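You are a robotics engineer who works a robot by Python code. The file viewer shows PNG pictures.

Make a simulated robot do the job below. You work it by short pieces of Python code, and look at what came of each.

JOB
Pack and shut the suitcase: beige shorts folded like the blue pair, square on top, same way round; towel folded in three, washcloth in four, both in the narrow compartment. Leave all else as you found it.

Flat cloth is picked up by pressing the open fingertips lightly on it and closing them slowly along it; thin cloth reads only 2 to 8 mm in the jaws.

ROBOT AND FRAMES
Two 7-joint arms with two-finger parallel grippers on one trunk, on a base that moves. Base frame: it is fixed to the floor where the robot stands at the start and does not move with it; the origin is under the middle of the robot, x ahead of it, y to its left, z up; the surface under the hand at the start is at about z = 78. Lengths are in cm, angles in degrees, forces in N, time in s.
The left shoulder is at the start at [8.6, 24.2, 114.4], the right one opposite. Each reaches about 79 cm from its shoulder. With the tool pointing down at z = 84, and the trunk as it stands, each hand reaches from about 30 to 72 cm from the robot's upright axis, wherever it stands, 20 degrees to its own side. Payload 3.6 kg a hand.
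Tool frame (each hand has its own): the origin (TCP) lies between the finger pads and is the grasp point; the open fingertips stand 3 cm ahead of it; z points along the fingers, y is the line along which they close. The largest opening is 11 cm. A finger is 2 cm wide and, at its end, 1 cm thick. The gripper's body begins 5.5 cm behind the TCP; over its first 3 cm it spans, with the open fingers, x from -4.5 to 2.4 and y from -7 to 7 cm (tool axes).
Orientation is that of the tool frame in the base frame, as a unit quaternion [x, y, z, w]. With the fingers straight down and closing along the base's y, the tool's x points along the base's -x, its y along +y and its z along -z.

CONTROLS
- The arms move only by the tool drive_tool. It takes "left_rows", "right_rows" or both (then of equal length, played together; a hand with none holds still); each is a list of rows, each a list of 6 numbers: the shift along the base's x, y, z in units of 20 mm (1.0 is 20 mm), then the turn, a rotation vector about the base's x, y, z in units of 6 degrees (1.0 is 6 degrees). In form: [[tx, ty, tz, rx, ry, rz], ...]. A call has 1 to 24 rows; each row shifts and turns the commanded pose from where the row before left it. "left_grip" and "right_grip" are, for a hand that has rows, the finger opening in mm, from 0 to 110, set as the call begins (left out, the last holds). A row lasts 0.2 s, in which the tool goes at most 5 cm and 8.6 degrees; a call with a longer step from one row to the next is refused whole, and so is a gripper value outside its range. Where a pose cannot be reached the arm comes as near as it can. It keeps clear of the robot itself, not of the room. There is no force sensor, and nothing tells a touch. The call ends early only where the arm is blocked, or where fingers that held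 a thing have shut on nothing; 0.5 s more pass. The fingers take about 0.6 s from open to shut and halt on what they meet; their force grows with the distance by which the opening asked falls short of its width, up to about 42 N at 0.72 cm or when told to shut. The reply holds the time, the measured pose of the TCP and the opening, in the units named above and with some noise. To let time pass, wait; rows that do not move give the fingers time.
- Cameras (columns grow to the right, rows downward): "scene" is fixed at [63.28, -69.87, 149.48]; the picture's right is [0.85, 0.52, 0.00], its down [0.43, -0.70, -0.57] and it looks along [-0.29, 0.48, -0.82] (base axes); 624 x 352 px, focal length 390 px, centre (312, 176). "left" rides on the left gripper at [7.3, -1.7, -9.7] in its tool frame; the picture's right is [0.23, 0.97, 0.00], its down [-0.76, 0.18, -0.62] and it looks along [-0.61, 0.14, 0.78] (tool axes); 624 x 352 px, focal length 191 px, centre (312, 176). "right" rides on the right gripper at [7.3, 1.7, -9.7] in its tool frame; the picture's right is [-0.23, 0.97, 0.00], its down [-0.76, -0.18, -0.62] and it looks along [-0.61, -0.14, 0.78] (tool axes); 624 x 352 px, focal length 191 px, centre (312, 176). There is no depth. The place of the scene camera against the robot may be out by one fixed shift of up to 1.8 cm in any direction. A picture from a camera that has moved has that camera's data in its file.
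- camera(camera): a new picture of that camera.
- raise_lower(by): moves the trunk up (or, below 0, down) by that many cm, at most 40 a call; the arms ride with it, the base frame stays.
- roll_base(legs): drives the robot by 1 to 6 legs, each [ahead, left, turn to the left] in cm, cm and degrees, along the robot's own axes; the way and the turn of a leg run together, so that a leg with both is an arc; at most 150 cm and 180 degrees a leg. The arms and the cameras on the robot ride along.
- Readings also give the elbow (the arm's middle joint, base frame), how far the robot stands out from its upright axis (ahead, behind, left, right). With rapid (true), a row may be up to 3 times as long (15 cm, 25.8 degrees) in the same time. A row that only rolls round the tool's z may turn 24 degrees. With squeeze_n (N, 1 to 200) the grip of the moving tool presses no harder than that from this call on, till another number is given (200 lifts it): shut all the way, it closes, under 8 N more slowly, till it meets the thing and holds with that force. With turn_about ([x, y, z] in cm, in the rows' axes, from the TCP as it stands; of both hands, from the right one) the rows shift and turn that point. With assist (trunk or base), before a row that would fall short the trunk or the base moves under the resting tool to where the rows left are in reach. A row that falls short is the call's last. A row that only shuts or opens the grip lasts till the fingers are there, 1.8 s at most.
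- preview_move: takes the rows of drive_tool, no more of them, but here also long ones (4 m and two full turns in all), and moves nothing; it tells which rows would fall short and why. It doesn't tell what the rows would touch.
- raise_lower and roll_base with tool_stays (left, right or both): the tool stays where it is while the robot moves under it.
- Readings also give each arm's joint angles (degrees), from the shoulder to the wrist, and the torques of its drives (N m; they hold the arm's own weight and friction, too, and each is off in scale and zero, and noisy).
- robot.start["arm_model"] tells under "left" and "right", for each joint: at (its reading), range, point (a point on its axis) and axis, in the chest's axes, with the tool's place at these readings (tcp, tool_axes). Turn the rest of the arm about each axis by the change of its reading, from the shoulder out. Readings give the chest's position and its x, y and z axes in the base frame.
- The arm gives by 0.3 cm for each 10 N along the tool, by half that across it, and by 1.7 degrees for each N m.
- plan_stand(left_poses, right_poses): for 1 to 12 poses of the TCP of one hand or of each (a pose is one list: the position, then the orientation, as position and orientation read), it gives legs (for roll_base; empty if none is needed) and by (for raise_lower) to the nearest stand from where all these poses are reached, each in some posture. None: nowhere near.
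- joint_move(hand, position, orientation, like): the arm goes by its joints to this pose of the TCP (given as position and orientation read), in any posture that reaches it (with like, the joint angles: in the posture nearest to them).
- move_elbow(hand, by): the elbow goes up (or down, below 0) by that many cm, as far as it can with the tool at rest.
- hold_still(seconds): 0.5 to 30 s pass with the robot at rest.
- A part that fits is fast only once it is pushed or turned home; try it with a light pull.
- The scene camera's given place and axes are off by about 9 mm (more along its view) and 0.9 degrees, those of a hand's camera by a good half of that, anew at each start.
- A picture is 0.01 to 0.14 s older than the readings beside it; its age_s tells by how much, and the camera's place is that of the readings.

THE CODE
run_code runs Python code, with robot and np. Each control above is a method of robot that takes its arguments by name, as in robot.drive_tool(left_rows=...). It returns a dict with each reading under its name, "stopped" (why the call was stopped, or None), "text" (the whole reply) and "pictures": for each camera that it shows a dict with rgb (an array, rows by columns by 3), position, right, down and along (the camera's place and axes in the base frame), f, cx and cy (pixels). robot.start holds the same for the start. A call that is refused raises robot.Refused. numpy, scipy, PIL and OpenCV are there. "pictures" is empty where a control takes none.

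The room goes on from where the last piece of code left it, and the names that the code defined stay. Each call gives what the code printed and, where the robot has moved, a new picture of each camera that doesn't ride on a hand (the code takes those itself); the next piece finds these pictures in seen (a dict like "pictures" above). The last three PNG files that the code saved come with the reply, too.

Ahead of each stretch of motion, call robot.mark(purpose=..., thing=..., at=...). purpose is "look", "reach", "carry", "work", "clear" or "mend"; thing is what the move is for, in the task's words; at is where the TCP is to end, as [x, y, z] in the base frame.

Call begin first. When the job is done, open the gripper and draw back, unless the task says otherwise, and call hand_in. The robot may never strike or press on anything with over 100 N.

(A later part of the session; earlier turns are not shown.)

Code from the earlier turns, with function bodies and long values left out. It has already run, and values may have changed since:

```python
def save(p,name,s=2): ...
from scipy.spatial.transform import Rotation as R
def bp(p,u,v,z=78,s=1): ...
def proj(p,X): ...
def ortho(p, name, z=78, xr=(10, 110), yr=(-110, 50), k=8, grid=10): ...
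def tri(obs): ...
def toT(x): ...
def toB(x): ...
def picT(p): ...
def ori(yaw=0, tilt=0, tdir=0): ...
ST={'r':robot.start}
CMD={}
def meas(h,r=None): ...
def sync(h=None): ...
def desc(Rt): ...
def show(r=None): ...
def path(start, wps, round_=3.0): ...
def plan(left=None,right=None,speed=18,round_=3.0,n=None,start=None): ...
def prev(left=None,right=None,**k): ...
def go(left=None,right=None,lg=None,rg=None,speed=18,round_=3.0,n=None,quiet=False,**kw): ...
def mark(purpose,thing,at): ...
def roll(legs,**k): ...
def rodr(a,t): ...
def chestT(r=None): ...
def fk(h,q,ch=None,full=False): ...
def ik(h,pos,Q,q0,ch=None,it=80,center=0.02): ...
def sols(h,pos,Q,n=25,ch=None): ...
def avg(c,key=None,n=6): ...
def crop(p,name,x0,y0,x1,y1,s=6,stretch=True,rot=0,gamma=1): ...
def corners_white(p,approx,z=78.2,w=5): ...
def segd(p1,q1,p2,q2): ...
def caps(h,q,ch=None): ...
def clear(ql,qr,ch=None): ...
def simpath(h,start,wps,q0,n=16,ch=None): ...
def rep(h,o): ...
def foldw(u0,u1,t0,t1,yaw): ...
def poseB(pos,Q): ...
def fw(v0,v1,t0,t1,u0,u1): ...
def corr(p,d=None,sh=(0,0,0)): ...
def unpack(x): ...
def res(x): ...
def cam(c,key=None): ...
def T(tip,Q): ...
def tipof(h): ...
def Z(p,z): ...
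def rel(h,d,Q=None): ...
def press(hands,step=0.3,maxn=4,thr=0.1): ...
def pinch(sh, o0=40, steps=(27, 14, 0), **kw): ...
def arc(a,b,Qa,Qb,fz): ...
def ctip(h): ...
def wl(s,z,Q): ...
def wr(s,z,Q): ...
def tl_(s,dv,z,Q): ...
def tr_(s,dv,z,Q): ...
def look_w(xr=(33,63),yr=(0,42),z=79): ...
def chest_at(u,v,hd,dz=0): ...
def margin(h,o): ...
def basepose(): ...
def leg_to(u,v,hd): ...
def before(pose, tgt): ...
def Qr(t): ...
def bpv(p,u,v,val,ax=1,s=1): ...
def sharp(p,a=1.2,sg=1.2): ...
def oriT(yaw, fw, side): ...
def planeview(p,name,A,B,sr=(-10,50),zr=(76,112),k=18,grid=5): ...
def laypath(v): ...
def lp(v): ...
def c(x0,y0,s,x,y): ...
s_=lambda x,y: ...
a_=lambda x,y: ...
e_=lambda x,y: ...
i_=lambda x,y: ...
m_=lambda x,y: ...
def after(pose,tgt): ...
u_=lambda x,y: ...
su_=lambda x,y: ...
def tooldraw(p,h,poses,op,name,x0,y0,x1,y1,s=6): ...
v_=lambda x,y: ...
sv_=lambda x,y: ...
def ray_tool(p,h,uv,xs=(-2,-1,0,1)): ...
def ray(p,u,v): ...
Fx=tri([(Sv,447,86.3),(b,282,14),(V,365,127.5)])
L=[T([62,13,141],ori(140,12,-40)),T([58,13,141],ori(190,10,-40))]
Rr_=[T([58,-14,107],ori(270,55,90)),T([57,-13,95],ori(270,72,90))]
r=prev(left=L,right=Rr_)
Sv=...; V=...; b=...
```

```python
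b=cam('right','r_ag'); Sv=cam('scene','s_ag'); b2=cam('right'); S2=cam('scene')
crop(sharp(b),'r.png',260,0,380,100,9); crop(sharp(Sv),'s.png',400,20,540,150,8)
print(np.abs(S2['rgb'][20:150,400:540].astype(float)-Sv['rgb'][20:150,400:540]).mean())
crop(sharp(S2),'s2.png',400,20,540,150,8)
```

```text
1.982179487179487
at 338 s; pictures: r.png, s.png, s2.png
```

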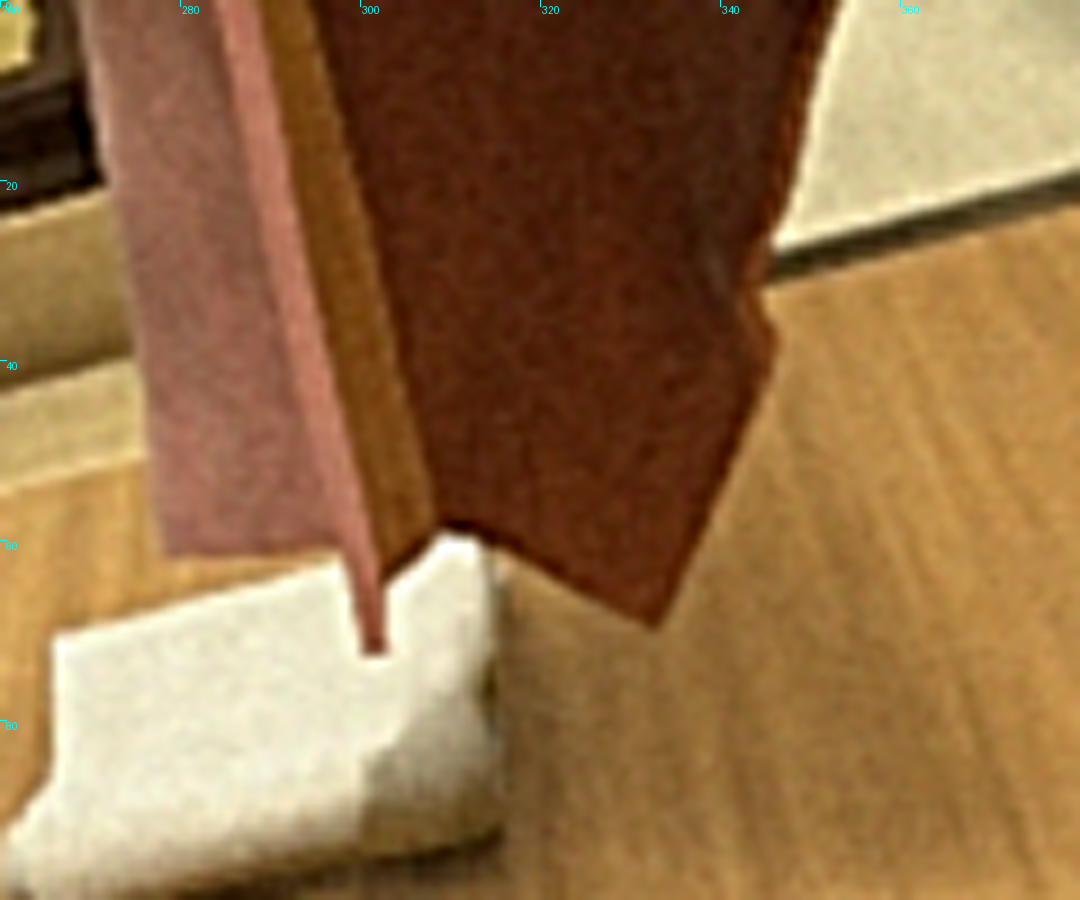

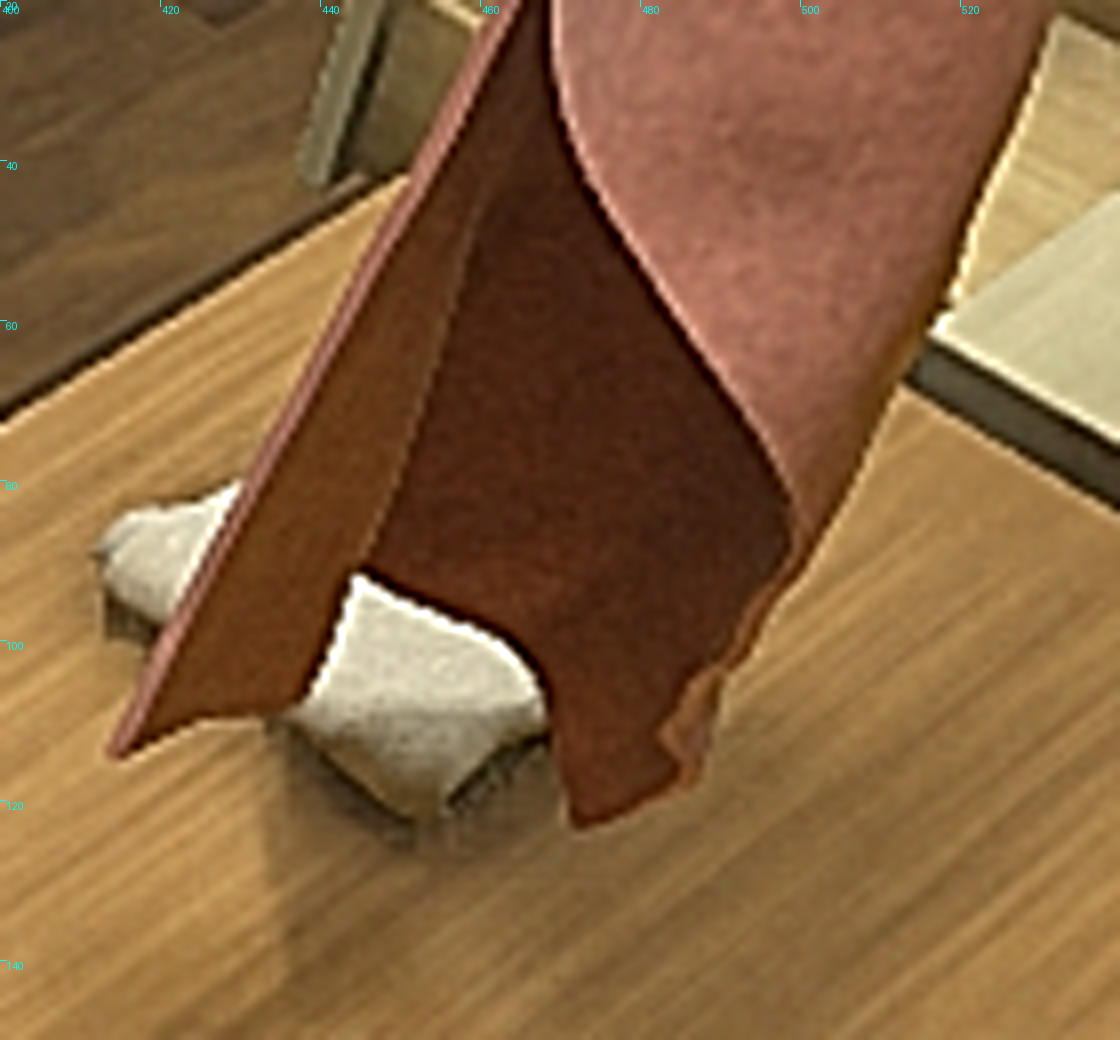

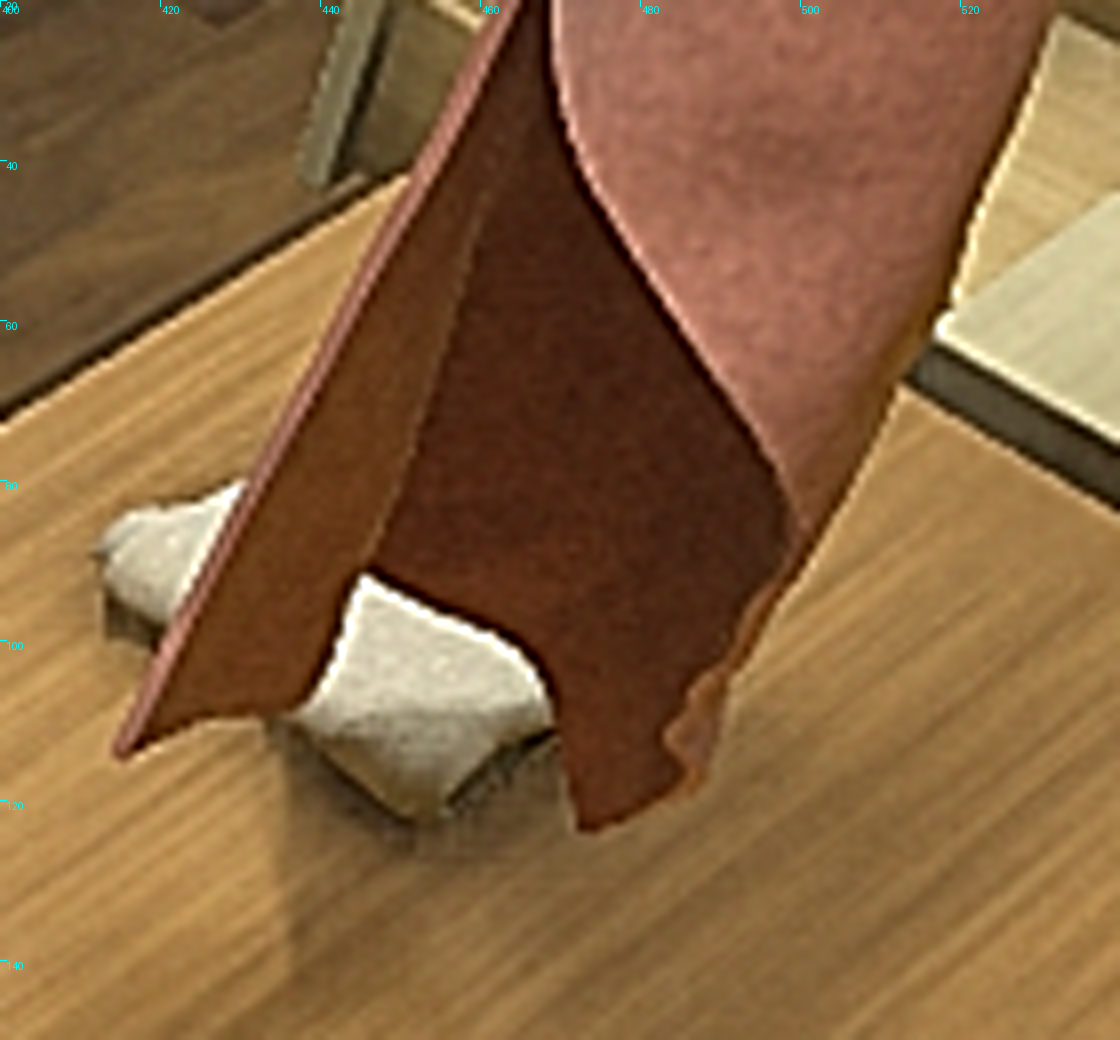

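```python
Fx=tri([(Sv,)+c(400,20,8,118,755),(b,)+c(260,0,9,375,653)]); print('F',Fx,np.linalg.norm(Fx[0]-tipof('left')))
F2=tri([(Sv,)+c(400,20,8,205,720),(b,)+c(260,0,9,375,600)]); print('F2',F2)
F3=tri([(Sv,)+c(400,20,8,295,708),(b,)+c(260,0,9,425,552)]); print('F3',F3)
print('G',tri([(Sv,)+c(400,20,8,577,828),(b,)+c(260,0,9,657,630)]))
F=Fx[0]
QF=ori(270,74,90)
tipF=F+[0,3.2,1.3]
Rr_=[T(tipF-6*QF.apply([0,0,1]),QF),T(tipF,QF)]
r=prev(right=Rr_)
if 'every row' in r['text']:
    go(right=Rr_,rg=50,speed=12)
    b=cam('right','r_ah'); Sv=cam('scene','s_ah')
    crop(sharp(b),'r.png',230,20,430,220,5); crop(sharp(Sv),'s.png',370,50,510,160,8)
```

```text
F (array([55.85,  1.9 , 93.98]), [array([0.4, 1.1]), array([-1.6, -0.9])]) 48.41136270808978
F2 (array([55.75,  5.42, 92.94]), [array([0.3, 0.7]), array([-0.9, -0.5])])
F3 (array([56.5 ,  8.16, 92.19]), [array([0.2, 0.7]), array([-0.9, -0.5])])
G (array([60.74, 17.67, 84.94]), [array([0.1, 0.6]), array([-0.5, -0.4])])
every row is in reach
t 339.9 stopped None base [10.2   4.88] 0.2 chest [ 11.27   4.57 136.71]
  left [ 57.51  13.36 144.  ] yaw -169.8 tilt 9.9 dir -40 open 0.23 J [135.2, 19.1, -108.5, 75.4, -86.9, 107.6, 28.0] elb [ 35.86  36.42 156.82]
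  right [55.79  2.22 96.19] yaw -89.8 tilt 74.0 dir 91 open 5.04 J [39.7, 21.0, -61.6, 57.6, -66.4, 64.3, -122.0] elb [ 32.8  -28.34 113.7 ]
at 340 s; pictures: scene, r.png, s.png
```

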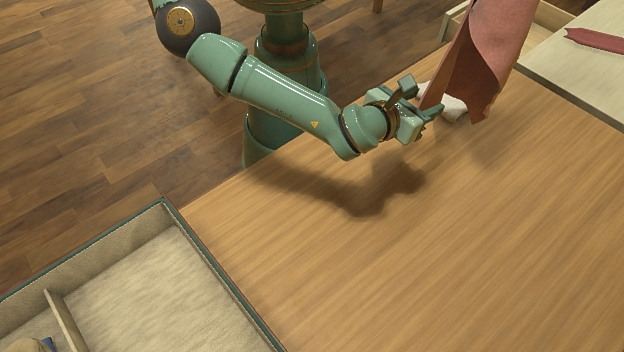

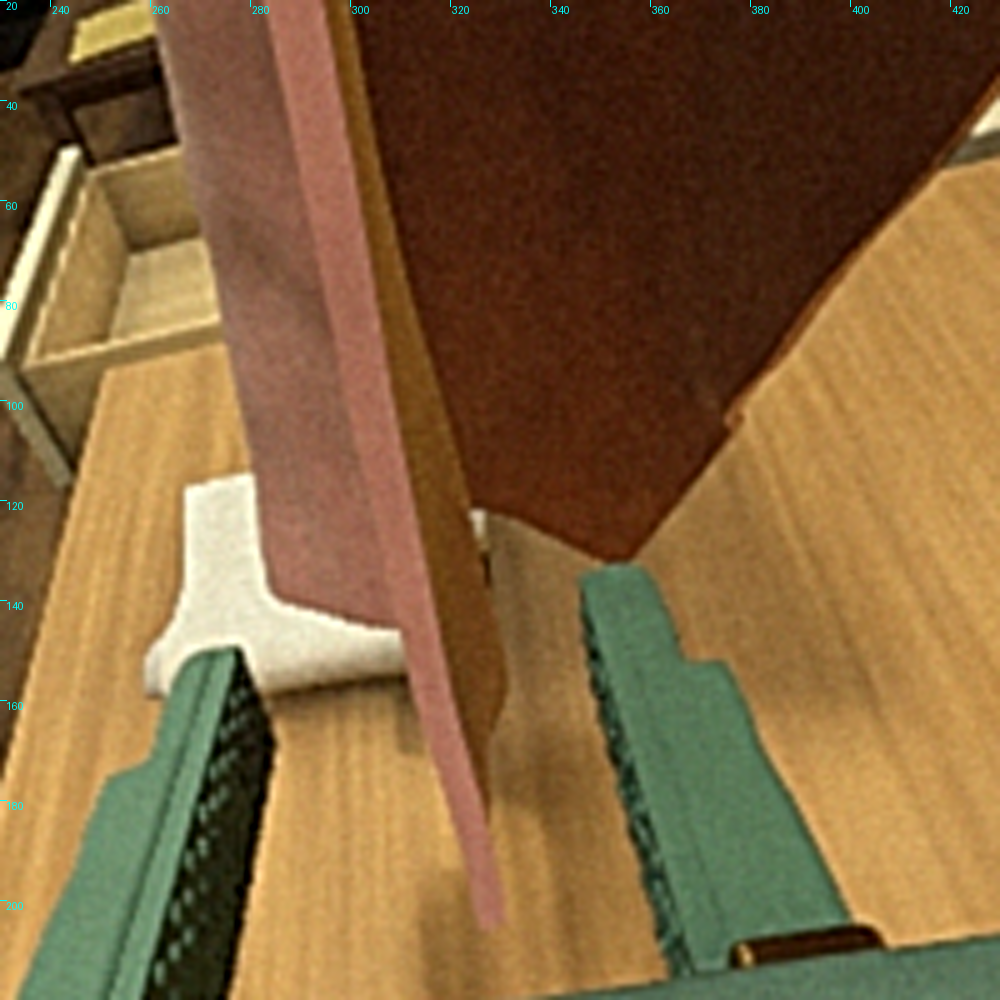

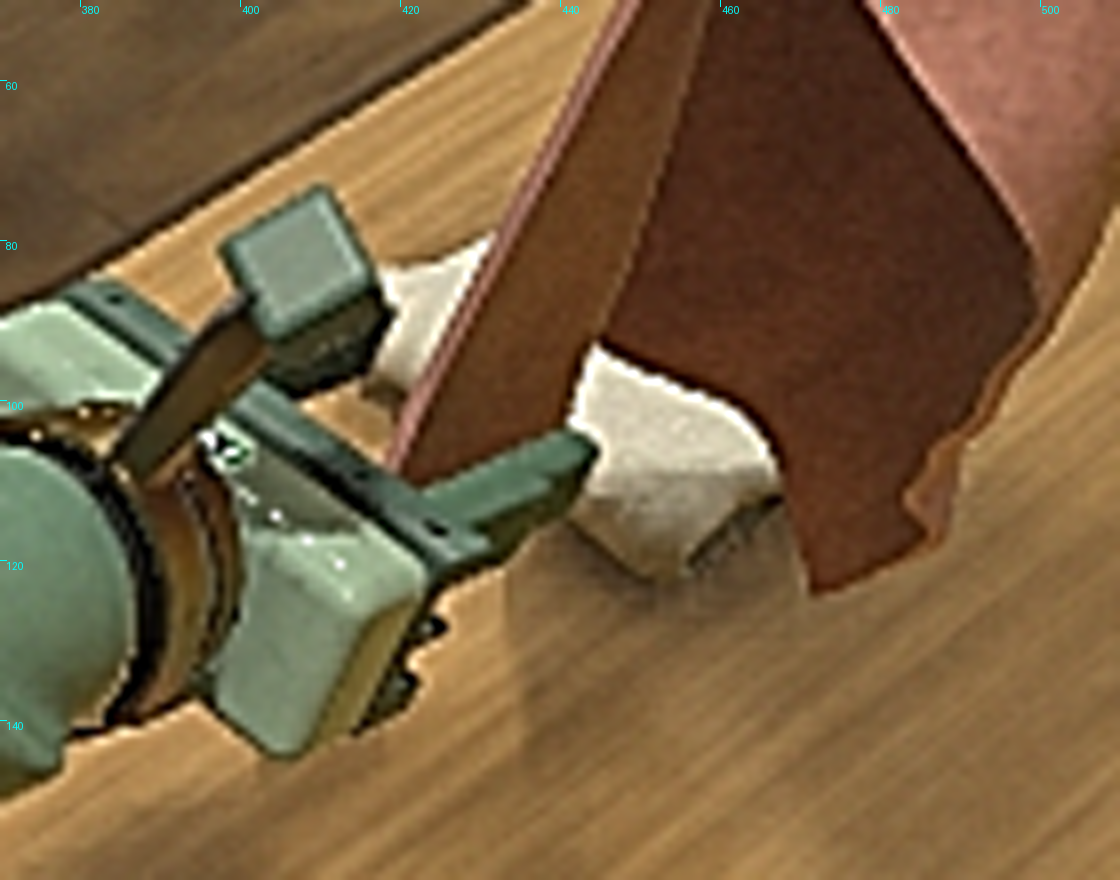

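```python
go(right=rel('right',[0.4,0,0]),rg=0,n=3,quiet=True)
print(ST['r']['left_opening'],ST['r']['right_opening'],np.linalg.norm(tipof('left')-tipof('right')))
def onarc(Bt,ang,rad): return np.array(Bt)+rad*np.array([0,-np.sin(np.radians(ang)),-np.cos(np.radians(ang))])
Bs=[[58,14,139],[58,15.3,136],[58,16.5,133]]
L=[T(Bs[0],ori(215,12,-70)),T(Bs[1],ori(245,16,-85)),T(Bs[2],ori(270,20,-90))]
Rr_=[T(onarc(Bs[0],36,45)+[-1,0,0],ori(270,54,90)),T(onarc(Bs[1],64,45.3),ori(270,26,90)),T(onarc(Bs[2],90,46),ori(270,2,90))]
print([np.round(x[0],1) for x in Rr_])
r=prev(left=L,right=Rr_)
```

```text
0.23 0.28 46.33528859310223
[array([ 57. , -14.9, 104.4]), array([ 58. , -26.7, 118.8]), array([ 58. , -29.6, 136. ])]
every row is in reach
at 342 s; pictures: scene
```

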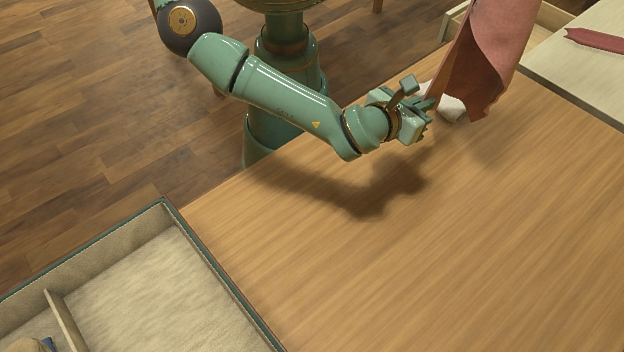

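```python
mark('work','towel',Rr_[-1][0])
go(left=L,right=Rr_,speed=17,round_=6)
r=robot.raise_lower(by=-20); ST['r']=r; sync(); show()
a=cam('left','l_ai'); b=cam('right','r_ai'); Sv=cam('scene','s_ai')
save(a,'l.png'); save(b,'r.png'); save(Sv,'s.png')
```

```text
t 345.6 stopped None base [10.2   4.88] 0.2 chest [ 11.28   4.59 136.71]
  left [ 57.85  17.57 135.88] yaw -90.0 tilt 20.1 dir -90 open 0.23 J [123.8, 33.8, -106.6, 85.6, -79.4, 94.6, 109.4] elb [ 36.87  43.86 150.4 ]
  right [ 57.99 -29.53 136.17] yaw -89.9 tilt 1.8 dir 105 open 0.28 J [117.7, 50.6, -95.1, 80.3, -125.5, 136.1, -109.5] elb [ 33.27 -41.76 145.99]
t 348.7 stopped None base [10.19  4.87] 0.2 chest [ 15.9    4.59 116.78]
  left [ 57.83  17.49 116.09] yaw -90.1 tilt 19.8 dir -90 open 0.23 J [123.4, 39.9, -90.4, 97.5, -91.6, 102.7, 118.0] elb [ 41.42  46.61 126.9 ]
  right [ 57.87 -29.61 116.27] yaw -89.9 tilt 1.9 dir 102 open 0.28 J [133.8, 57.4, -102.7, 93.1, -117.3, 132.0, -101.6] elb [ 34.16 -44.31 126.7 ]
at 350 s; pictures: scene, l.png, r.png, s.png
```

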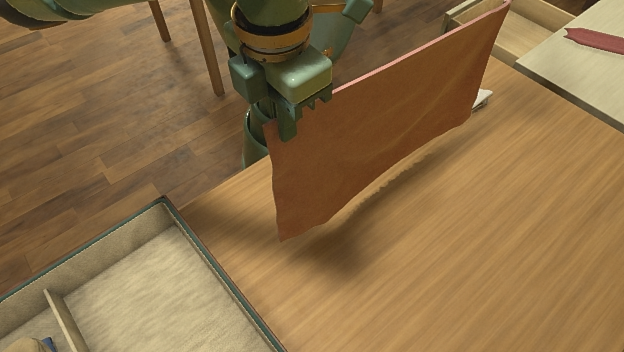

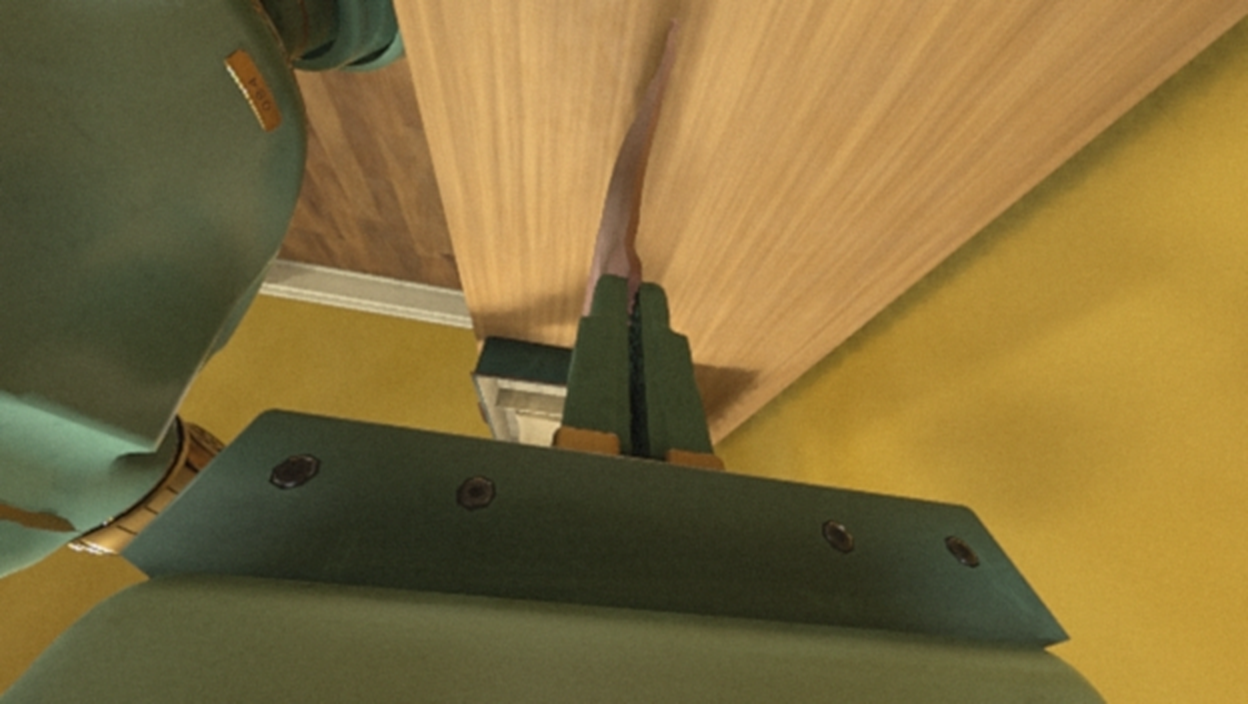

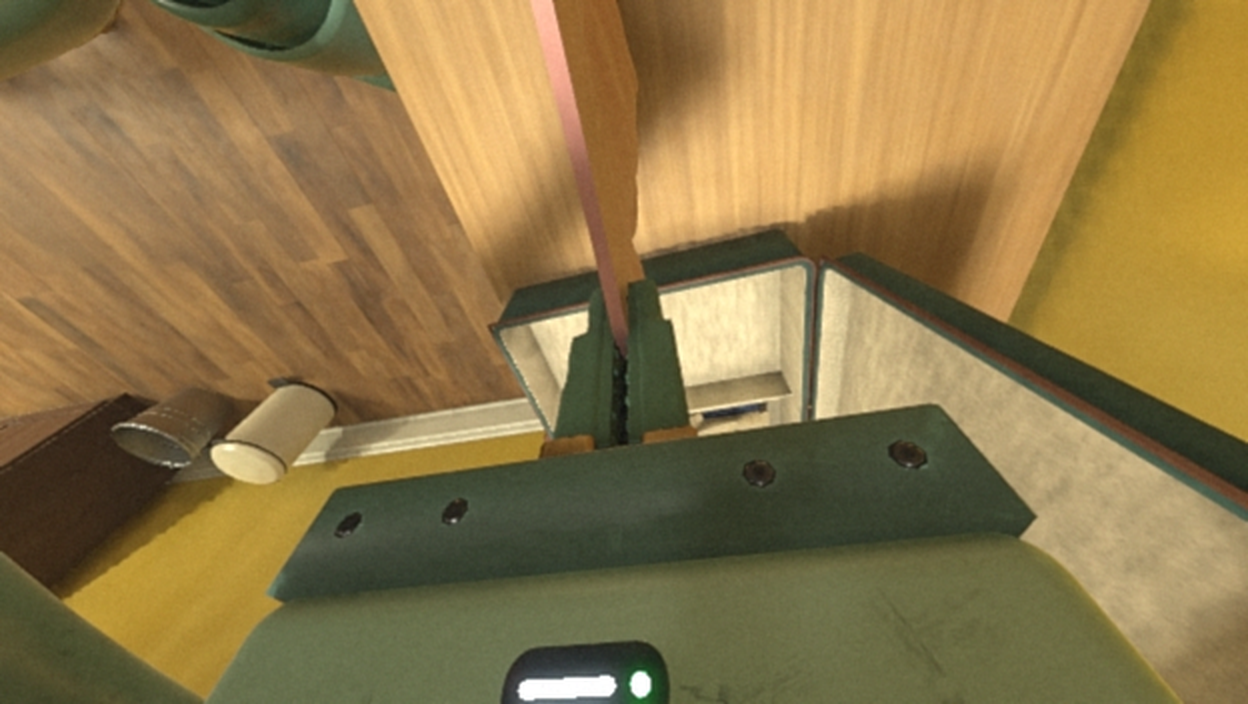

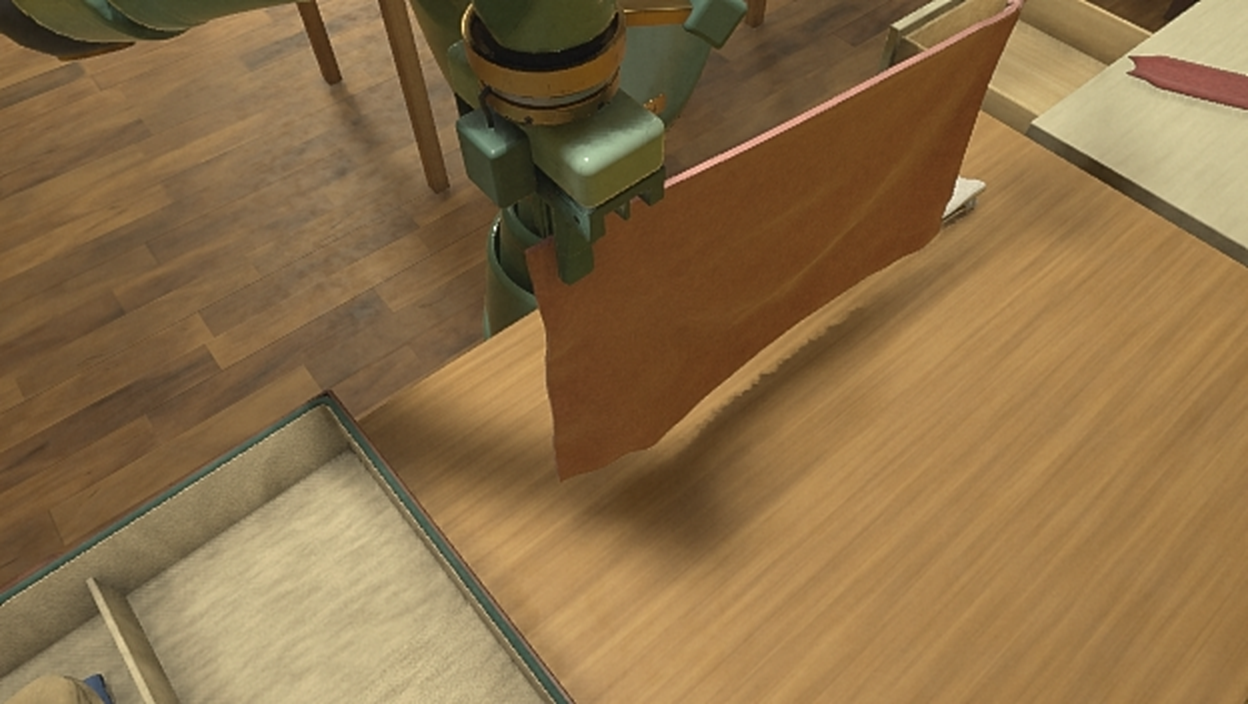

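```python
def oL(fw,side): return R.from_rotvec(np.radians([0,-fw,0]))*ori(270,side,-90)
L=[T([72,16.5,113],oL(14,18)),T([76,16.5,109.5],oL(18,18)),T([72,16.5,104],oL(20,18)),T([57,16.5,91],oL(22,16)),T([43.6,16.5,80.6],oL(20,14))]
Rr_=[T([72,-29.6,111.5],oL(14,0)),T([76,-29.6,107.7],oL(18,0)),T([72.3,-29.6,102.2],oL(20,0)),T([58,-29.6,90],oL(22,0)),T([45.4,-29.6,80.4],oL(20,0))]
print(oL(20,0).apply([0,0,1]))
r=prev(left=L,right=Rr_)
if 'every row' in r['text']:
    mark('work','towel',L[-1][0])
    go(left=L,right=Rr_,speed=14,round_=3)
    Sv=avg('scene','s_aj',2); save(Sv,'s.png'); ortho(Sv,'o.png',z=78.6,xr=(32,85),yr=(-42,28),k=15,grid=5)
```

```text
[ 0.34  0.   -0.94]
left hand would fall short: row 18, 19 (row 18: joint 5, 7 at its end (1 is at the shoulder); short by 2.1 cm and 0.0 degrees; another posture of the arm reaches the last pose; with assist the robot looks for a place from which the rows are in reach)
at 350 s; pictures: scene
```

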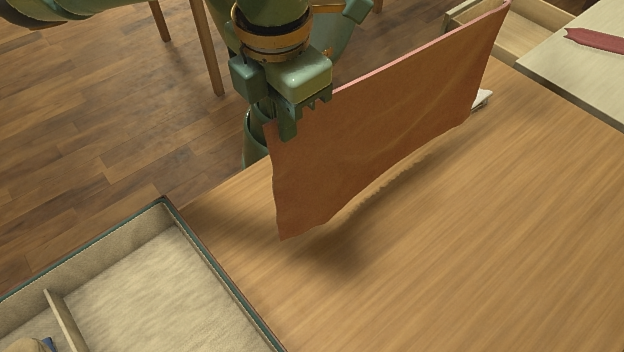

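```python
for fw,uu in [(10,44.3),(4,44.6),(0,45)]:
    L=[T([72,16.5,113],oL(14,18)),T([76,16.5,109.5],oL(18,18)),T([72,16.5,104],oL(18,18)),T([57.5,16.5,91],oL(14,16)),T([uu,16.5,80.4],oL(fw,14))]
    Rr_=[T([72,-29.6,111.5],oL(14,0)),T([76,-29.6,107.7],oL(18,0)),T([72.3,-29.6,102.2],oL(20,0)),T([58.5,-29.6,90],oL(22,0)),T([uu+1.8,-29.6,80.4],oL(20,0))]
    r=prev(left=L,right=Rr_)
    if 'every row' in r['text']: break
if 'every row' in r['text']:
    mark('work','towel',L[-1][0])
    go(left=L,right=Rr_,speed=14,round_=3)
    Sv=avg('scene','s_aj',2); save(Sv,'s.png'); ortho(Sv,'o.png',z=78.6,xr=(32,85),yr=(-42,28),k=15,grid=5)
```

```text
every row is in reach
t 356.0 stopped None base [10.2   4.88] 0.2 chest [ 15.97   4.61 116.76]
  left [43.86 17.28 83.18] yaw -91.3 tilt 17.2 dir -57 open 0.23 J [83.2, 47.3, -108.6, 135.4, -152.7, 75.5, 164.5] elb [ 39.76  49.85 108.99]
  right [ 45.21 -29.55  83.03] yaw -90.0 tilt 19.7 dir 0 open 0.28 J [78.0, 84.6, -105.8, 136.4, -158.6, 67.8, -40.7] elb [ 23.01 -50.32 113.6 ]
at 356 s; pictures: scene, s.png, o.png
```

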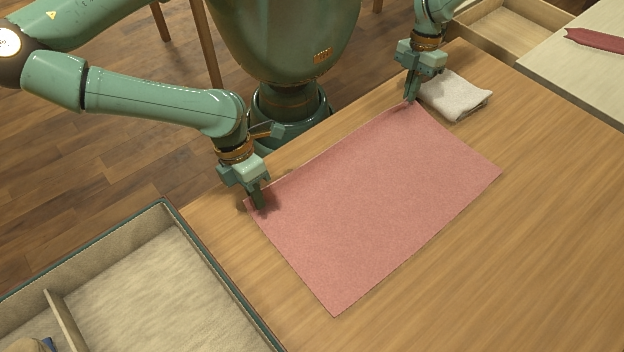

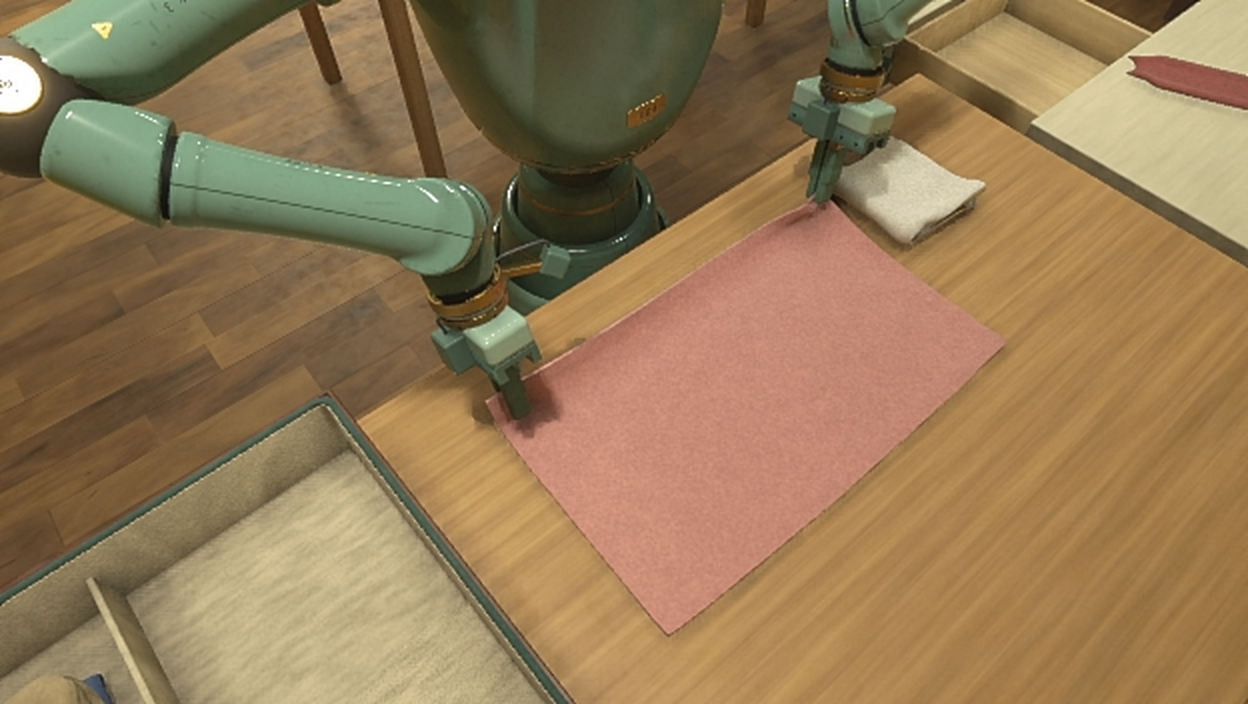

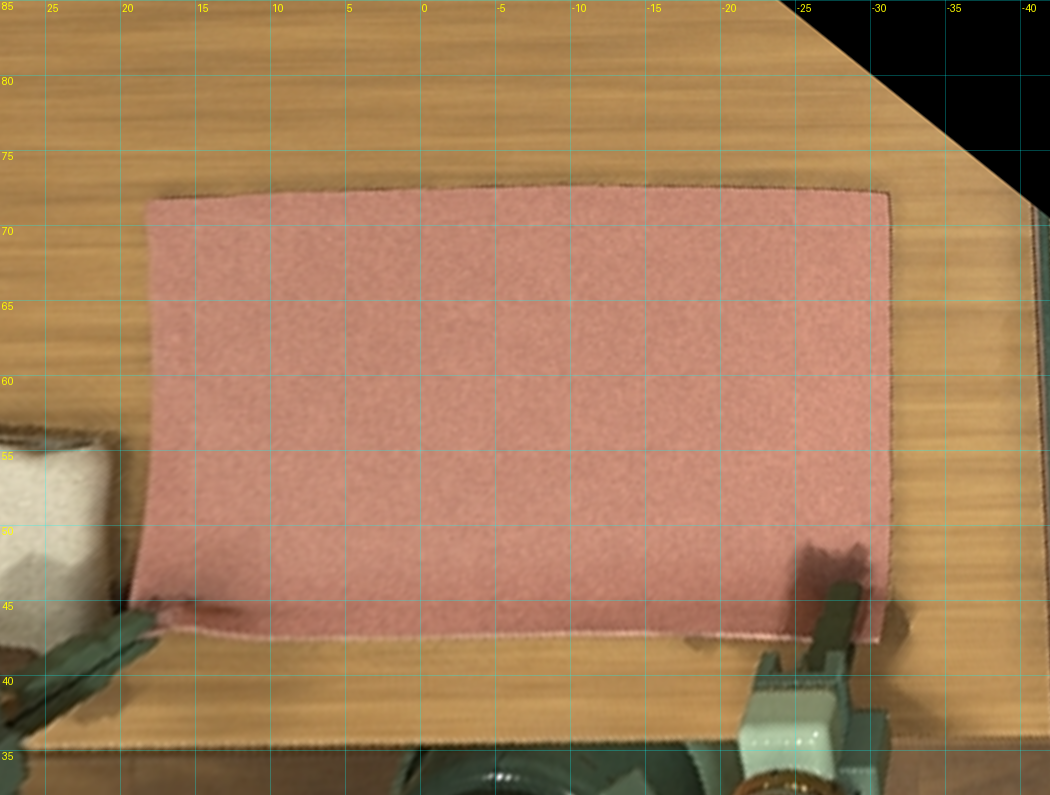

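```python
ql=np.array([110,45,-110,85,-112,75,-130.]); qr=np.array([88,3,-105,117,-148,99,53.])
def fold(u,yaw,fw,v0,v1,side):
    vm=(v0+v1)/2
    return T([u,v0,78.5],oriT(yaw,fw,0)),[T([u,vm,87.5],oriT(yaw,fw,side*0.3)),T([u,v1,80],oriT(yaw,fw,side))]
for nm,v0,v1,side,stands in [('fold1',-29.4,-4,25,[(12,0,-30),(12,5,-30),(10,3,-20),(8,0,-20),(11,8,-25)]),('fold2',16,-11,-25,[(12,15,-30),(10,15,-20),(11,8,-25),(8,12,-15),(10,20,-25)])]:
    for tgt in stands:
        ch=chest_at(*tgt,2); print(nm,tgt)
        for h,u,yaw,fw,q in [('left',69.5,0,10,ql),('right',45.3,180,0,qr)]:
            st,w=fold(u,yaw,fw,v0,v1,side)
            o0=simpath(h,st,[st],q,n=4,ch=ch)
            o=simpath(h,st,w,o0[-1][0],ch=ch); rep(h,o)
```

```text
fold1 (12, 0, -30)
   left maxerr 0.00 margin [63. 13. 31. 26. 33. 85. 42.] q0 [  89.  -10. -112.   28. -110.   79. -130.] q1 [  77.   62.  -93.  109. -131.   54. -108.]
   right maxerr 11.29 margin [ 57.   0.  28.  35.  30.  51. 116.] q0 [  97.   24. -115.  104. -123.   77.   33.] q1 [  91.  -23. -116.   76. -134.  113.   45.]
fold1 (12, 5, -30)
   left maxerr 169.78 margin [ 1.  0. 15.  0. 30. 23.  0.] q0 [  86.  -22. -115.    8. -103.   79. -139.] q1 [  83.   53.  -98.  104. -132.   54. -102.]
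   right maxerr 4.51 margin [ 57.   0.  25.  34.  39.  61. 116.] q0 [  95.   30. -113.  102. -123.   78.   23.] q1 [  98.  -23. -120.   84. -125.  103.   50.]
fold1 (10, 3, -20)
   left maxerr 171.62 margin [0. 0. 0. 0. 0. 0. 0.] q0 [  85.  -23. -118.    5. -100.   77. -143.] q1 [ 132.  -23. -100.    2. -129. -147.  172.]
   right maxerr 0.59 margin [ 57.   0.  23.  29.  36.  68. 111.] q0 [  93.   41. -110.  109. -128.   81.   29.] q1 [ 103.  -23. -124.   85. -114.   96.   58.]
fold1 (8, 0, -20)
   left maxerr 173.10 margin [0. 0. 1. 0. 1. 0. 0.] q0 [  86.  -23. -117.    9. -100.   74. -144.] q1 [  88.  -11.    5.   44.  -81. -141.  142.]
   right maxerr 4.24 margin [ 58.   0.  25.  34.  39.  60. 115.] q0 [  95.   34. -112.  106. -125.   79.   33.] q1 [  97.  -23. -120.   75. -122.  104.   49.]
fold1 (11, 8, -25)
   left maxerr 172.66 margin [ 0.  0. 24.  0. 35.  0.  0.] q0 [  86.  -23. -119.    8.  -98.   74. -137.] q1 [  89.   39. -105.   93. -124.   50. -103.]
   right maxerr 0.00 margin [ 57.   2.  21.  30.  39.  72. 114.] q0 [  93.   41. -110.  103. -125.   80.   18.] q1 [ 106.  -21. -126.   91. -115.   92.   57.]
fold2 (12, 15, -30)
   left maxerr 5.03 margin [59.  0. 19.  0. 30. 58. 16.] q0 [  95.   53. -113.  106. -134.   76. -110.] q1 [  85.  -23. -128.    2. -114.  106. -155.]
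   right maxerr 2.57 margin [ 63.   0.  31.  34.  45.  83. 112.] q0 [  92.  -23. -114.   83. -119.   81.   58.] q1 [  84.   34.  -99.  101. -105.   70.   13.]
fold2 (10, 15, -20)
   left maxerr 12.46 margin [62.  0. 18.  9. 42. 64. 17.] q0 [  99.   34. -119.   90. -122.   69. -116.] q1 [  93.  -19. -129.   24. -108.   95. -140.]
   right maxerr 0.00 margin [ 64.   6.  30.  29.  48.  88. 106.] q0 [  97.  -17. -117.   88. -115.   76.   65.] q1 [  80.   46.  -94.  107. -109.   70.   16.]
fold2 (11, 8, -25)
   left maxerr 2.58 margin [58.  0. 21.  1. 31. 59. 13.] q0 [  94.   56. -112.  104. -133.   74. -119.] q1 [  84.  -23. -126.    3. -118.  105. -159.]
   right maxerr 9.60 margin [ 63.   0.  34.  34.  38.  75. 108.] q0 [  85.  -23. -110.   73. -126.   89.   56.] q1 [  84.   31. -101.  107. -111.   66.   30.]
fold2 (8, 12, -15)
   left maxerr 16.85 margin [64.  4. 16. 19. 47. 67. 20.] q0 [  99.   29. -119.   82. -117.   67. -125.] q1 [  93.  -19. -131.   21. -106.   97. -145.]
   right maxerr 0.00 margin [ 65.   6.  31.  29.  47.  88. 105.] q0 [  96.  -17. -116.   83. -113.   76.   65.] q1 [  79.   48.  -93.  109. -111.   69.   23.]
fold2 (10, 20, -25)
   left maxerr 14.05 margin [63.  0. 14.  6. 42. 64. 18.] q0 [  99.   33. -118.   90. -122.   70. -112.] q1 [  89.  -23. -133.    8. -101.   98. -148.]
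   right maxerr 0.00 margin [ 65.   9.  30.  33.  49.  88. 112.] q0 [  97.  -14. -117.   91. -115.   75.   60.] q1 [  82.   43.  -95.   98. -103.   74.    3.]
at 356 s; pictures: none, as the robot has not moved
```

```python
import time
RNG={h:np.array([j['range'] for j in (robot.start['arm_model'][h]['joints'] if 'joints' in robot.start['arm_model'][h] else robot.start['arm_model'][h])]) for h in ('left','right')}
print(RNG)
def score(h,poses,q,ch):
    m=1e9
    for P_ in poses:
        q,e,el=ik(h,P_[0],P_[1],q,ch=ch)[:3]
        if e>0.2: return -e,q
        mm=np.minimum(q-RNG[h][:,0],RNG[h][:,1]-q); mm[3]-=8
        m=min(m,mm.min())
    return m,q
print(ik('left',*T([69.5,-10,80],oriT(0,10,0)),ql,ch=chest_at(12,0,-30,2)))
```

```text
Traceback (most recent call last):
  File "code142", line 2, in <module>
    RNG={h:np.array([j['range'] for j in (robot.start['arm_model'][h]['joints'] if 'joints' in robot.start['arm_model'][h] else robot.start['arm_model'][h])]) for h in ('left','right')}
                     ~^^^^^^^^^
TypeError: string indices must be integers, not 'str'
at 356 s; pictures: none, as the robot has not moved
```

```python
print(robot.start['arm_model']['left'])
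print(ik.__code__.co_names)
print(ik('left',*T([69.5,-10,80],oriT(0,10,0)),ql,ch=chest_at(12,0,-30,2)))
```

```text
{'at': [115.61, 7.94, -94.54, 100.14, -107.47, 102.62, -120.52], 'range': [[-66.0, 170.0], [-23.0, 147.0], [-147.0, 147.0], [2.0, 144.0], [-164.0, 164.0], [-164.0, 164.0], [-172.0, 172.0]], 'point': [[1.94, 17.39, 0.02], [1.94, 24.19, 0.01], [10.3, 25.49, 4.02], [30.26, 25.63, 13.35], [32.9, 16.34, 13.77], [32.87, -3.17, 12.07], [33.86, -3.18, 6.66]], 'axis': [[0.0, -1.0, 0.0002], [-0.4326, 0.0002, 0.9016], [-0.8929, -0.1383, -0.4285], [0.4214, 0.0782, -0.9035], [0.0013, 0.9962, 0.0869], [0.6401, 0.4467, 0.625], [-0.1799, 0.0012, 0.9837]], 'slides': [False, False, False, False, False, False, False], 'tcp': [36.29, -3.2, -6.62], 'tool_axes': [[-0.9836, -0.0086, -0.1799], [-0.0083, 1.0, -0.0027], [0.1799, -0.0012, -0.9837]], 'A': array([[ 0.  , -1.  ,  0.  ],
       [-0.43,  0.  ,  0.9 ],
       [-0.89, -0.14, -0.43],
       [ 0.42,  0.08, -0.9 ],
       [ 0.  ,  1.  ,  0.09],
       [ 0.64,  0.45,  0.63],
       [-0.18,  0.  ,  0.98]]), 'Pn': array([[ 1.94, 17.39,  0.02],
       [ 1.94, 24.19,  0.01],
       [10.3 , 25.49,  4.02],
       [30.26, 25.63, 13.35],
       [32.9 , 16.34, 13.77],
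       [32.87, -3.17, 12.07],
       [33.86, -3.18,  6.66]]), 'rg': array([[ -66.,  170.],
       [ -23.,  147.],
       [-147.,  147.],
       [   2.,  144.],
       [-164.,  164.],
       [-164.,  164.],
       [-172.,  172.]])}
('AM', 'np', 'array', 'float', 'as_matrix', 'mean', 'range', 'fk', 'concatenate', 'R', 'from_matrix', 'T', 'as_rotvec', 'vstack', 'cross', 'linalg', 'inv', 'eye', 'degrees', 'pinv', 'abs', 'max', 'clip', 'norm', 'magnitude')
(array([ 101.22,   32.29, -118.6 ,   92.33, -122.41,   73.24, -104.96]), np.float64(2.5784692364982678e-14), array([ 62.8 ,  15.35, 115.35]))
at 356 s; pictures: none, as the robot has not moved
```

```python
RNG={h:np.array(robot.start['arm_model'][h]['range']) for h in ('left','right')}
def score(h,poses,q0,ch):
    m=1e9; q=q0
    for P_ in poses:
        q,e,el=ik(h,P_[0],P_[1],q0,ch=ch,it=40)
        if e>0.2: return -1
        mm=np.minimum(q-RNG[h][:,0],RNG[h][:,1]-q); mm[3]=min(q[3]-20,144-q[3])
        m=min(m,mm.min())
    return m
ql=np.array([100,25,-115,80,-120,75,-115.]); qr=np.array([92,10,-112,100,-125,85,45.])
t0=time.time(); res={}
for nm,v0,v1,side,vs in [('fold1',-29.4,-4,18,[-4,2,8,14]),('fold2',16,-11,-18,[10,16,22,28])]:
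    out=[]
    for ub in (10,14):
      for vb in vs:
        for hd in (-25,-35,-45):
          for dz in (2,-8):
            ch=chest_at(ub,vb,hd,dz)
            sl=score('left',[T([69.5,v0,78.5],oriT(0,12,0)),T([69.5,v1,80],oriT(0,12,side))],ql,ch)
            if sl<0: continue
            sr=score('right',[T([45.3,v0,78.5],oriT(180,0,0)),T([45.3,v1,80],oriT(180,0,side))],qr,ch)
            out.append((round(min(sl,sr),1),round(sl),round(sr),ub,vb,hd,dz))
    out.sort(reverse=True); print(nm,out[:10],time.time()-t0)
```

```text
fold1 [(np.float64(1.4), 2, 1, 14, 2, -25, -8), (-1, 30, -1, 10, -4, -35, 2), (-1, 26, -1, 10, 2, -45, 2), (-1, 26, -1, 10, -4, -45, 2), (-1, 25, -1, 10, -4, -35, -8), (-1, 24, -1, 10, 2, -35, -8), (-1, 22, -1, 14, -4, -35, 2), (-1, 21, -1, 14, 2, -35, 2), (-1, 21, -1, 14, 2, -35, -8), (-1, 21, -1, 10, 8, -45, -8)] 1.404611587524414
fold2 [(-1, 23, -1, 10, 10, -35, 2), (-1, 22, -1, 10, 16, -45, -8), (-1, 22, -1, 10, 10, -35, -8), (-1, 22, -1, 10, 10, -45, 2), (-1, 20, -1, 14, 22, -45, -8), (-1, 20, -1, 10, 16, -45, 2), (-1, 19, -1, 10, 10, -45, -8), (-1, 18, -1, 14, 16, -35, -8), (-1, 17, -1, 14, 10, -35, 2), (-1, 17, -1, 14, 10, -35, -8)] 2.7636537551879883
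at 356 s; pictures: none, as the robot has not moved
```

```python
print(poseB(*T([69.5,-29,78.5],oriT(0,12,0))))
def pb(P_):
    x=poseB(*P_)
    return [float(a) for a in (np.concatenate([np.ravel(y) for y in x]) if len(x)==2 else x)]
def stand_after(legs):
    u,v,h=basepose()
    for a,l,t in legs:
        th=np.radians(t); h0=np.radians(h)
        if abs(th)<1e-6: d=np.array([a,l])
        else: d=np.array([[np.sin(th),-(1-np.cos(th))],[1-np.cos(th),np.sin(th)]])@np.array([a,l])/th
        u+=np.cos(h0)*d[0]-np.sin(h0)*d[1]; v+=np.sin(h0)*d[0]+np.cos(h0)*d[1]; h+=t
    return np.round([u,v,h],1)
for nm,v0,v1,side in [('fold1',-29.4,-4,18),('fold2',16,-11,-18)]:
    Lp=[T([69.5,v0,78.5],oriT(0,12,0)),T([69.5,(v0+v1)/2,87.5],oriT(0,12,0)),T([69.5,v1,80],oriT(0,12,side))]
    Rp=[T([45.3,v0,78.5],oriT(180,0,0)),T([45.3,(v0+v1)/2,87.5],oriT(180,0,0)),T([45.3,v1,80],oriT(180,0,side))]
    r=robot.plan_stand(left_poses=[pb(x) for x in Lp],right_poses=[pb(x) for x in Rp])
    print(nm,r['text'],{k:v for k,v in r.items() if k in('legs','by')})
    if r.get('legs'): print(stand_after(r['legs']))
```

```text
([55.42056699143375, -50.13482447079683, 81.43444280220142], [0.16671083707212747, 0.980449538308634, -0.017522015040966746, 0.10304939894051454])
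fold1 legs: [[7.5, 0.0, 0.0], [0.0, 0.0, -30.0]]
by: -10.0 {'legs': [[7.5, 0.0, 0.0], [0.0, 0.0, -30.0]], 'by': -10.0}
[ 17.7   4.9 -29.9]
fold2 legs: None
by: None {'legs': None, 'by': None}
at 356 s; pictures: scene
```

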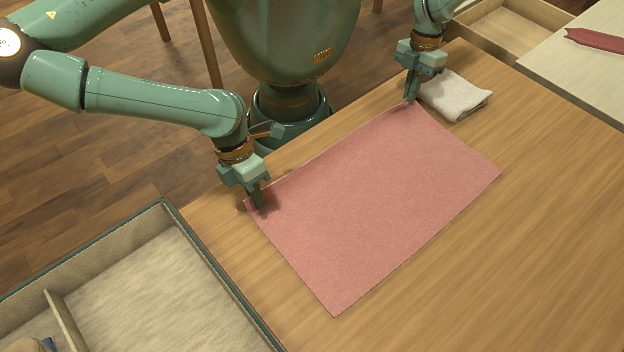

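```python
from scipy.optimize import least_squares
print([type(x) for x in fk('left',ql,chest_at(12,0,-30,2))])
def ikb(h,P_,q0,ch,mg=5):
    lo=RNG[h][:,0]+mg; hi=RNG[h][:,1]-mg; lo=lo.copy(); lo[3]=22
    Rt=P_[1].as_matrix()
    def f(q):
        o=fk(h,q,ch); Rm=o[1] if isinstance(o[1],np.ndarray) else o[1].as_matrix()
        E=Rt@Rm.T
        return np.concatenate([o[0]-P_[0],15*np.array([E[2,1]-E[1,2],E[0,2]-E[2,0],E[1,0]-E[0,1]]),0.002*(q-q0)])
    s=least_squares(f,np.clip(q0,lo+1,hi-1),bounds=(lo,hi),max_nfev=25,xtol=1e-4,ftol=1e-4)
    return s.x,np.linalg.norm(s.fun[:6])
t0=time.time()
print(ikb('right',T([39.9,0,82],oriT(180,0,10)),qr,chest_at(13.55,3.63,-31.9,0),2),time.time()-t0)
print(ikb('left',T([81.7,-24.5,106],oriT(6,30,0)),ql,chest_at(13.55,3.63,-31.9,0),2),time.time()-t0)
```

```text
[<class 'numpy.ndarray'>, <class 'numpy.ndarray'>]
(array([  86.27,  -19.24, -102.88,  102.8 , -144.  ,  117.25,   52.92]), np.float64(0.0017508094739280377)) 0.035916805267333984
(array([ 119.29,   -1.07, -113.98,   38.19, -116.32,   95.04, -132.81]), np.float64(0.0024835645708288934)) 0.05984950065612793
at 356 s; pictures: none, as the robot has not moved
```

```python
def feas(h,poses,q0,ch,mg=5):
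    for P_ in poses:
        q,e=ikb(h,P_,q0,ch,mg)
        if e>0.15: return False
    return True
t0=time.time()
for nm,v0,v1,sg,vs in [('fold1',-29.4,-4,1,[0,4,8,12]),('fold2',16,-11,-1,[14,18,22,26])]:
  for dz in (2,-8):
    for ub in (11,15):
      for hd in (-20,-30,-40):
        row=[]
        for vb in vs:
            ch=chest_at(ub,vb,hd,dz); best='..'
            ok0=feas('right',[T([45.3,v0,78.5],oriT(180,0,0))],qr,ch,4) ; ok1=feas('left',[T([69.5,v0,78.5],oriT(0,15,0))],ql,ch,4)
            sr=sl=-1
            if ok0:
                for s in (20,10,0):
                    if feas('right',[T([45.3,v1,80],oriT(180,0,sg*s))],qr,ch,4): sr=s;break
            if ok1:
                for s in (20,10,0):
                    if feas('left',[T([69.5,v1,80],oriT(0,15,sg*s))],ql,ch,4): sl=s;break
            row.append('%d:(L%d R%d)'%(vb,sl,sr))
        print(nm,'dz',dz,'u',ub,'hd',hd,row)
print(time.time()-t0)
```

```text
fold1 dz 2 u 11 hd -20 ['0:(L-1 R20)', '4:(L-1 R20)', '8:(L-1 R20)', '12:(L-1 R20)']
fold1 dz 2 u 11 hd -30 ['0:(L20 R10)', '4:(L-1 R20)', '8:(L-1 R20)', '12:(L-1 R20)']
fold1 dz 2 u 11 hd -40 ['0:(L20 R-1)', '4:(L20 R0)', '8:(L-1 R10)', '12:(L-1 R20)']
fold1 dz 2 u 15 hd -20 ['0:(L-1 R20)', '4:(L-1 R20)', '8:(L-1 R20)', '12:(L-1 R20)']
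fold1 dz 2 u 15 hd -30 ['0:(L20 R10)', '4:(L-1 R20)', '8:(L-1 R20)', '12:(L-1 R20)']
fold1 dz 2 u 15 hd -40 ['0:(L20 R0)', '4:(L20 R10)', '8:(L20 R10)', '12:(L-1 R20)']
fold1 dz -8 u 11 hd -20 ['0:(L-1 R20)', '4:(L-1 R20)', '8:(L-1 R20)', '12:(L-1 R20)']
fold1 dz -8 u 11 hd -30 ['0:(L20 R10)', '4:(L-1 R20)', '8:(L-1 R20)', '12:(L-1 R20)']
fold1 dz -8 u 11 hd -40 ['0:(L20 R-1)', '4:(L20 R0)', '8:(L20 R10)', '12:(L-1 R20)']
fold1 dz -8 u 15 hd -20 ['0:(L-1 R20)', '4:(L-1 R20)', '8:(L-1 R20)', '12:(L-1 R20)']
fold1 dz -8 u 15 hd -30 ['0:(L20 R10)', '4:(L20 R20)', '8:(L-1 R20)', '12:(L-1 R20)']
fold1 dz -8 u 15 hd -40 ['0:(L20 R-1)', '4:(L20 R0)', '8:(L20 R10)', '12:(L-1 R20)']
fold2 dz 2 u 11 hd -20 ['14:(L0 R20)', '18:(L-1 R20)', '22:(L-1 R20)', '26:(L-1 R20)']
fold2 dz 2 u 11 hd -30 ['14:(L10 R-1)', '18:(L0 R20)', '22:(L-1 R20)', '26:(L-1 R20)']
fold2 dz 2 u 11 hd -40 ['14:(L20 R-1)', '18:(L10 R-1)', '22:(L0 R20)', '26:(L-1 R20)']
fold2 dz 2 u 15 hd -20 ['14:(L0 R20)', '18:(L-1 R20)', '22:(L-1 R20)', '26:(L-1 R20)']
fold2 dz 2 u 15 hd -30 ['14:(L20 R20)', '18:(L10 R20)', '22:(L0 R20)', '26:(L-1 R20)']
fold2 dz 2 u 15 hd -40 ['14:(L20 R-1)', '18:(L20 R-1)', '22:(L10 R20)', '26:(L0 R20)']
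fold2 dz -8 u 11 hd -20 ['14:(L0 R20)', '18:(L-1 R20)', '22:(L-1 R20)', '26:(L-1 R20)']
fold2 dz -8 u 11 hd -30 ['14:(L20 R-1)', '18:(L10 R20)', '22:(L0 R20)', '26:(L-1 R20)']
fold2 dz -8 u 11 hd -40 ['14:(L20 R-1)', '18:(L20 R-1)', '22:(L10 R-1)', '26:(L0 R20)']
fold2 dz -8 u 15 hd -20 ['14:(L10 R20)', '18:(L0 R20)', '22:(L-1 R20)', '26:(L-1 R20)']
fold2 dz -8 u 15 hd -30 ['14:(L20 R-1)', '18:(L10 R20)', '22:(L0 R20)', '26:(L-1 R20)']
fold2 dz -8 u 15 hd -40 ['14:(L20 R-1)', '18:(L20 R-1)', '22:(L20 R20)', '26:(L0 R20)']
7.580364465713501
at 356 s; pictures: none, as the robot has not moved
```

```python
mark('clear','towel',T([43,-29.5,86],oL(10,0))[0])
go(left=rel('left',[-0.6,0,-0.2]),right=rel('right',[-0.6,0,0.1]),lg=40,rg=40,n=2,quiet=True)
TG=(15,1,-30)
hl=T([69.5,-29.3,88],oriT(0,15,0)); pre=before(hl,TG)
L=[T([42,16.3,83.5],oL(8,12)),T([44,15,90],ori(250,5,-60)),T([54,12,92],ori(180,5,0)),T([64,9,91],ori(105,9,15)),pre]
Rr_=[T([42.6,-29.5,82.5],oL(16,0)),T([43,-29.5,87],ori(262,8,0)),T([45.3,-29.3,88],ori(180,0,0))]
r=prev(left=L,right=Rr_)
print(leg_to(*TG))
```

```text
every row is in reach
[5.7006139941846445, -2.537048236226032, -30.122168406431754]
at 357 s; pictures: scene
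```

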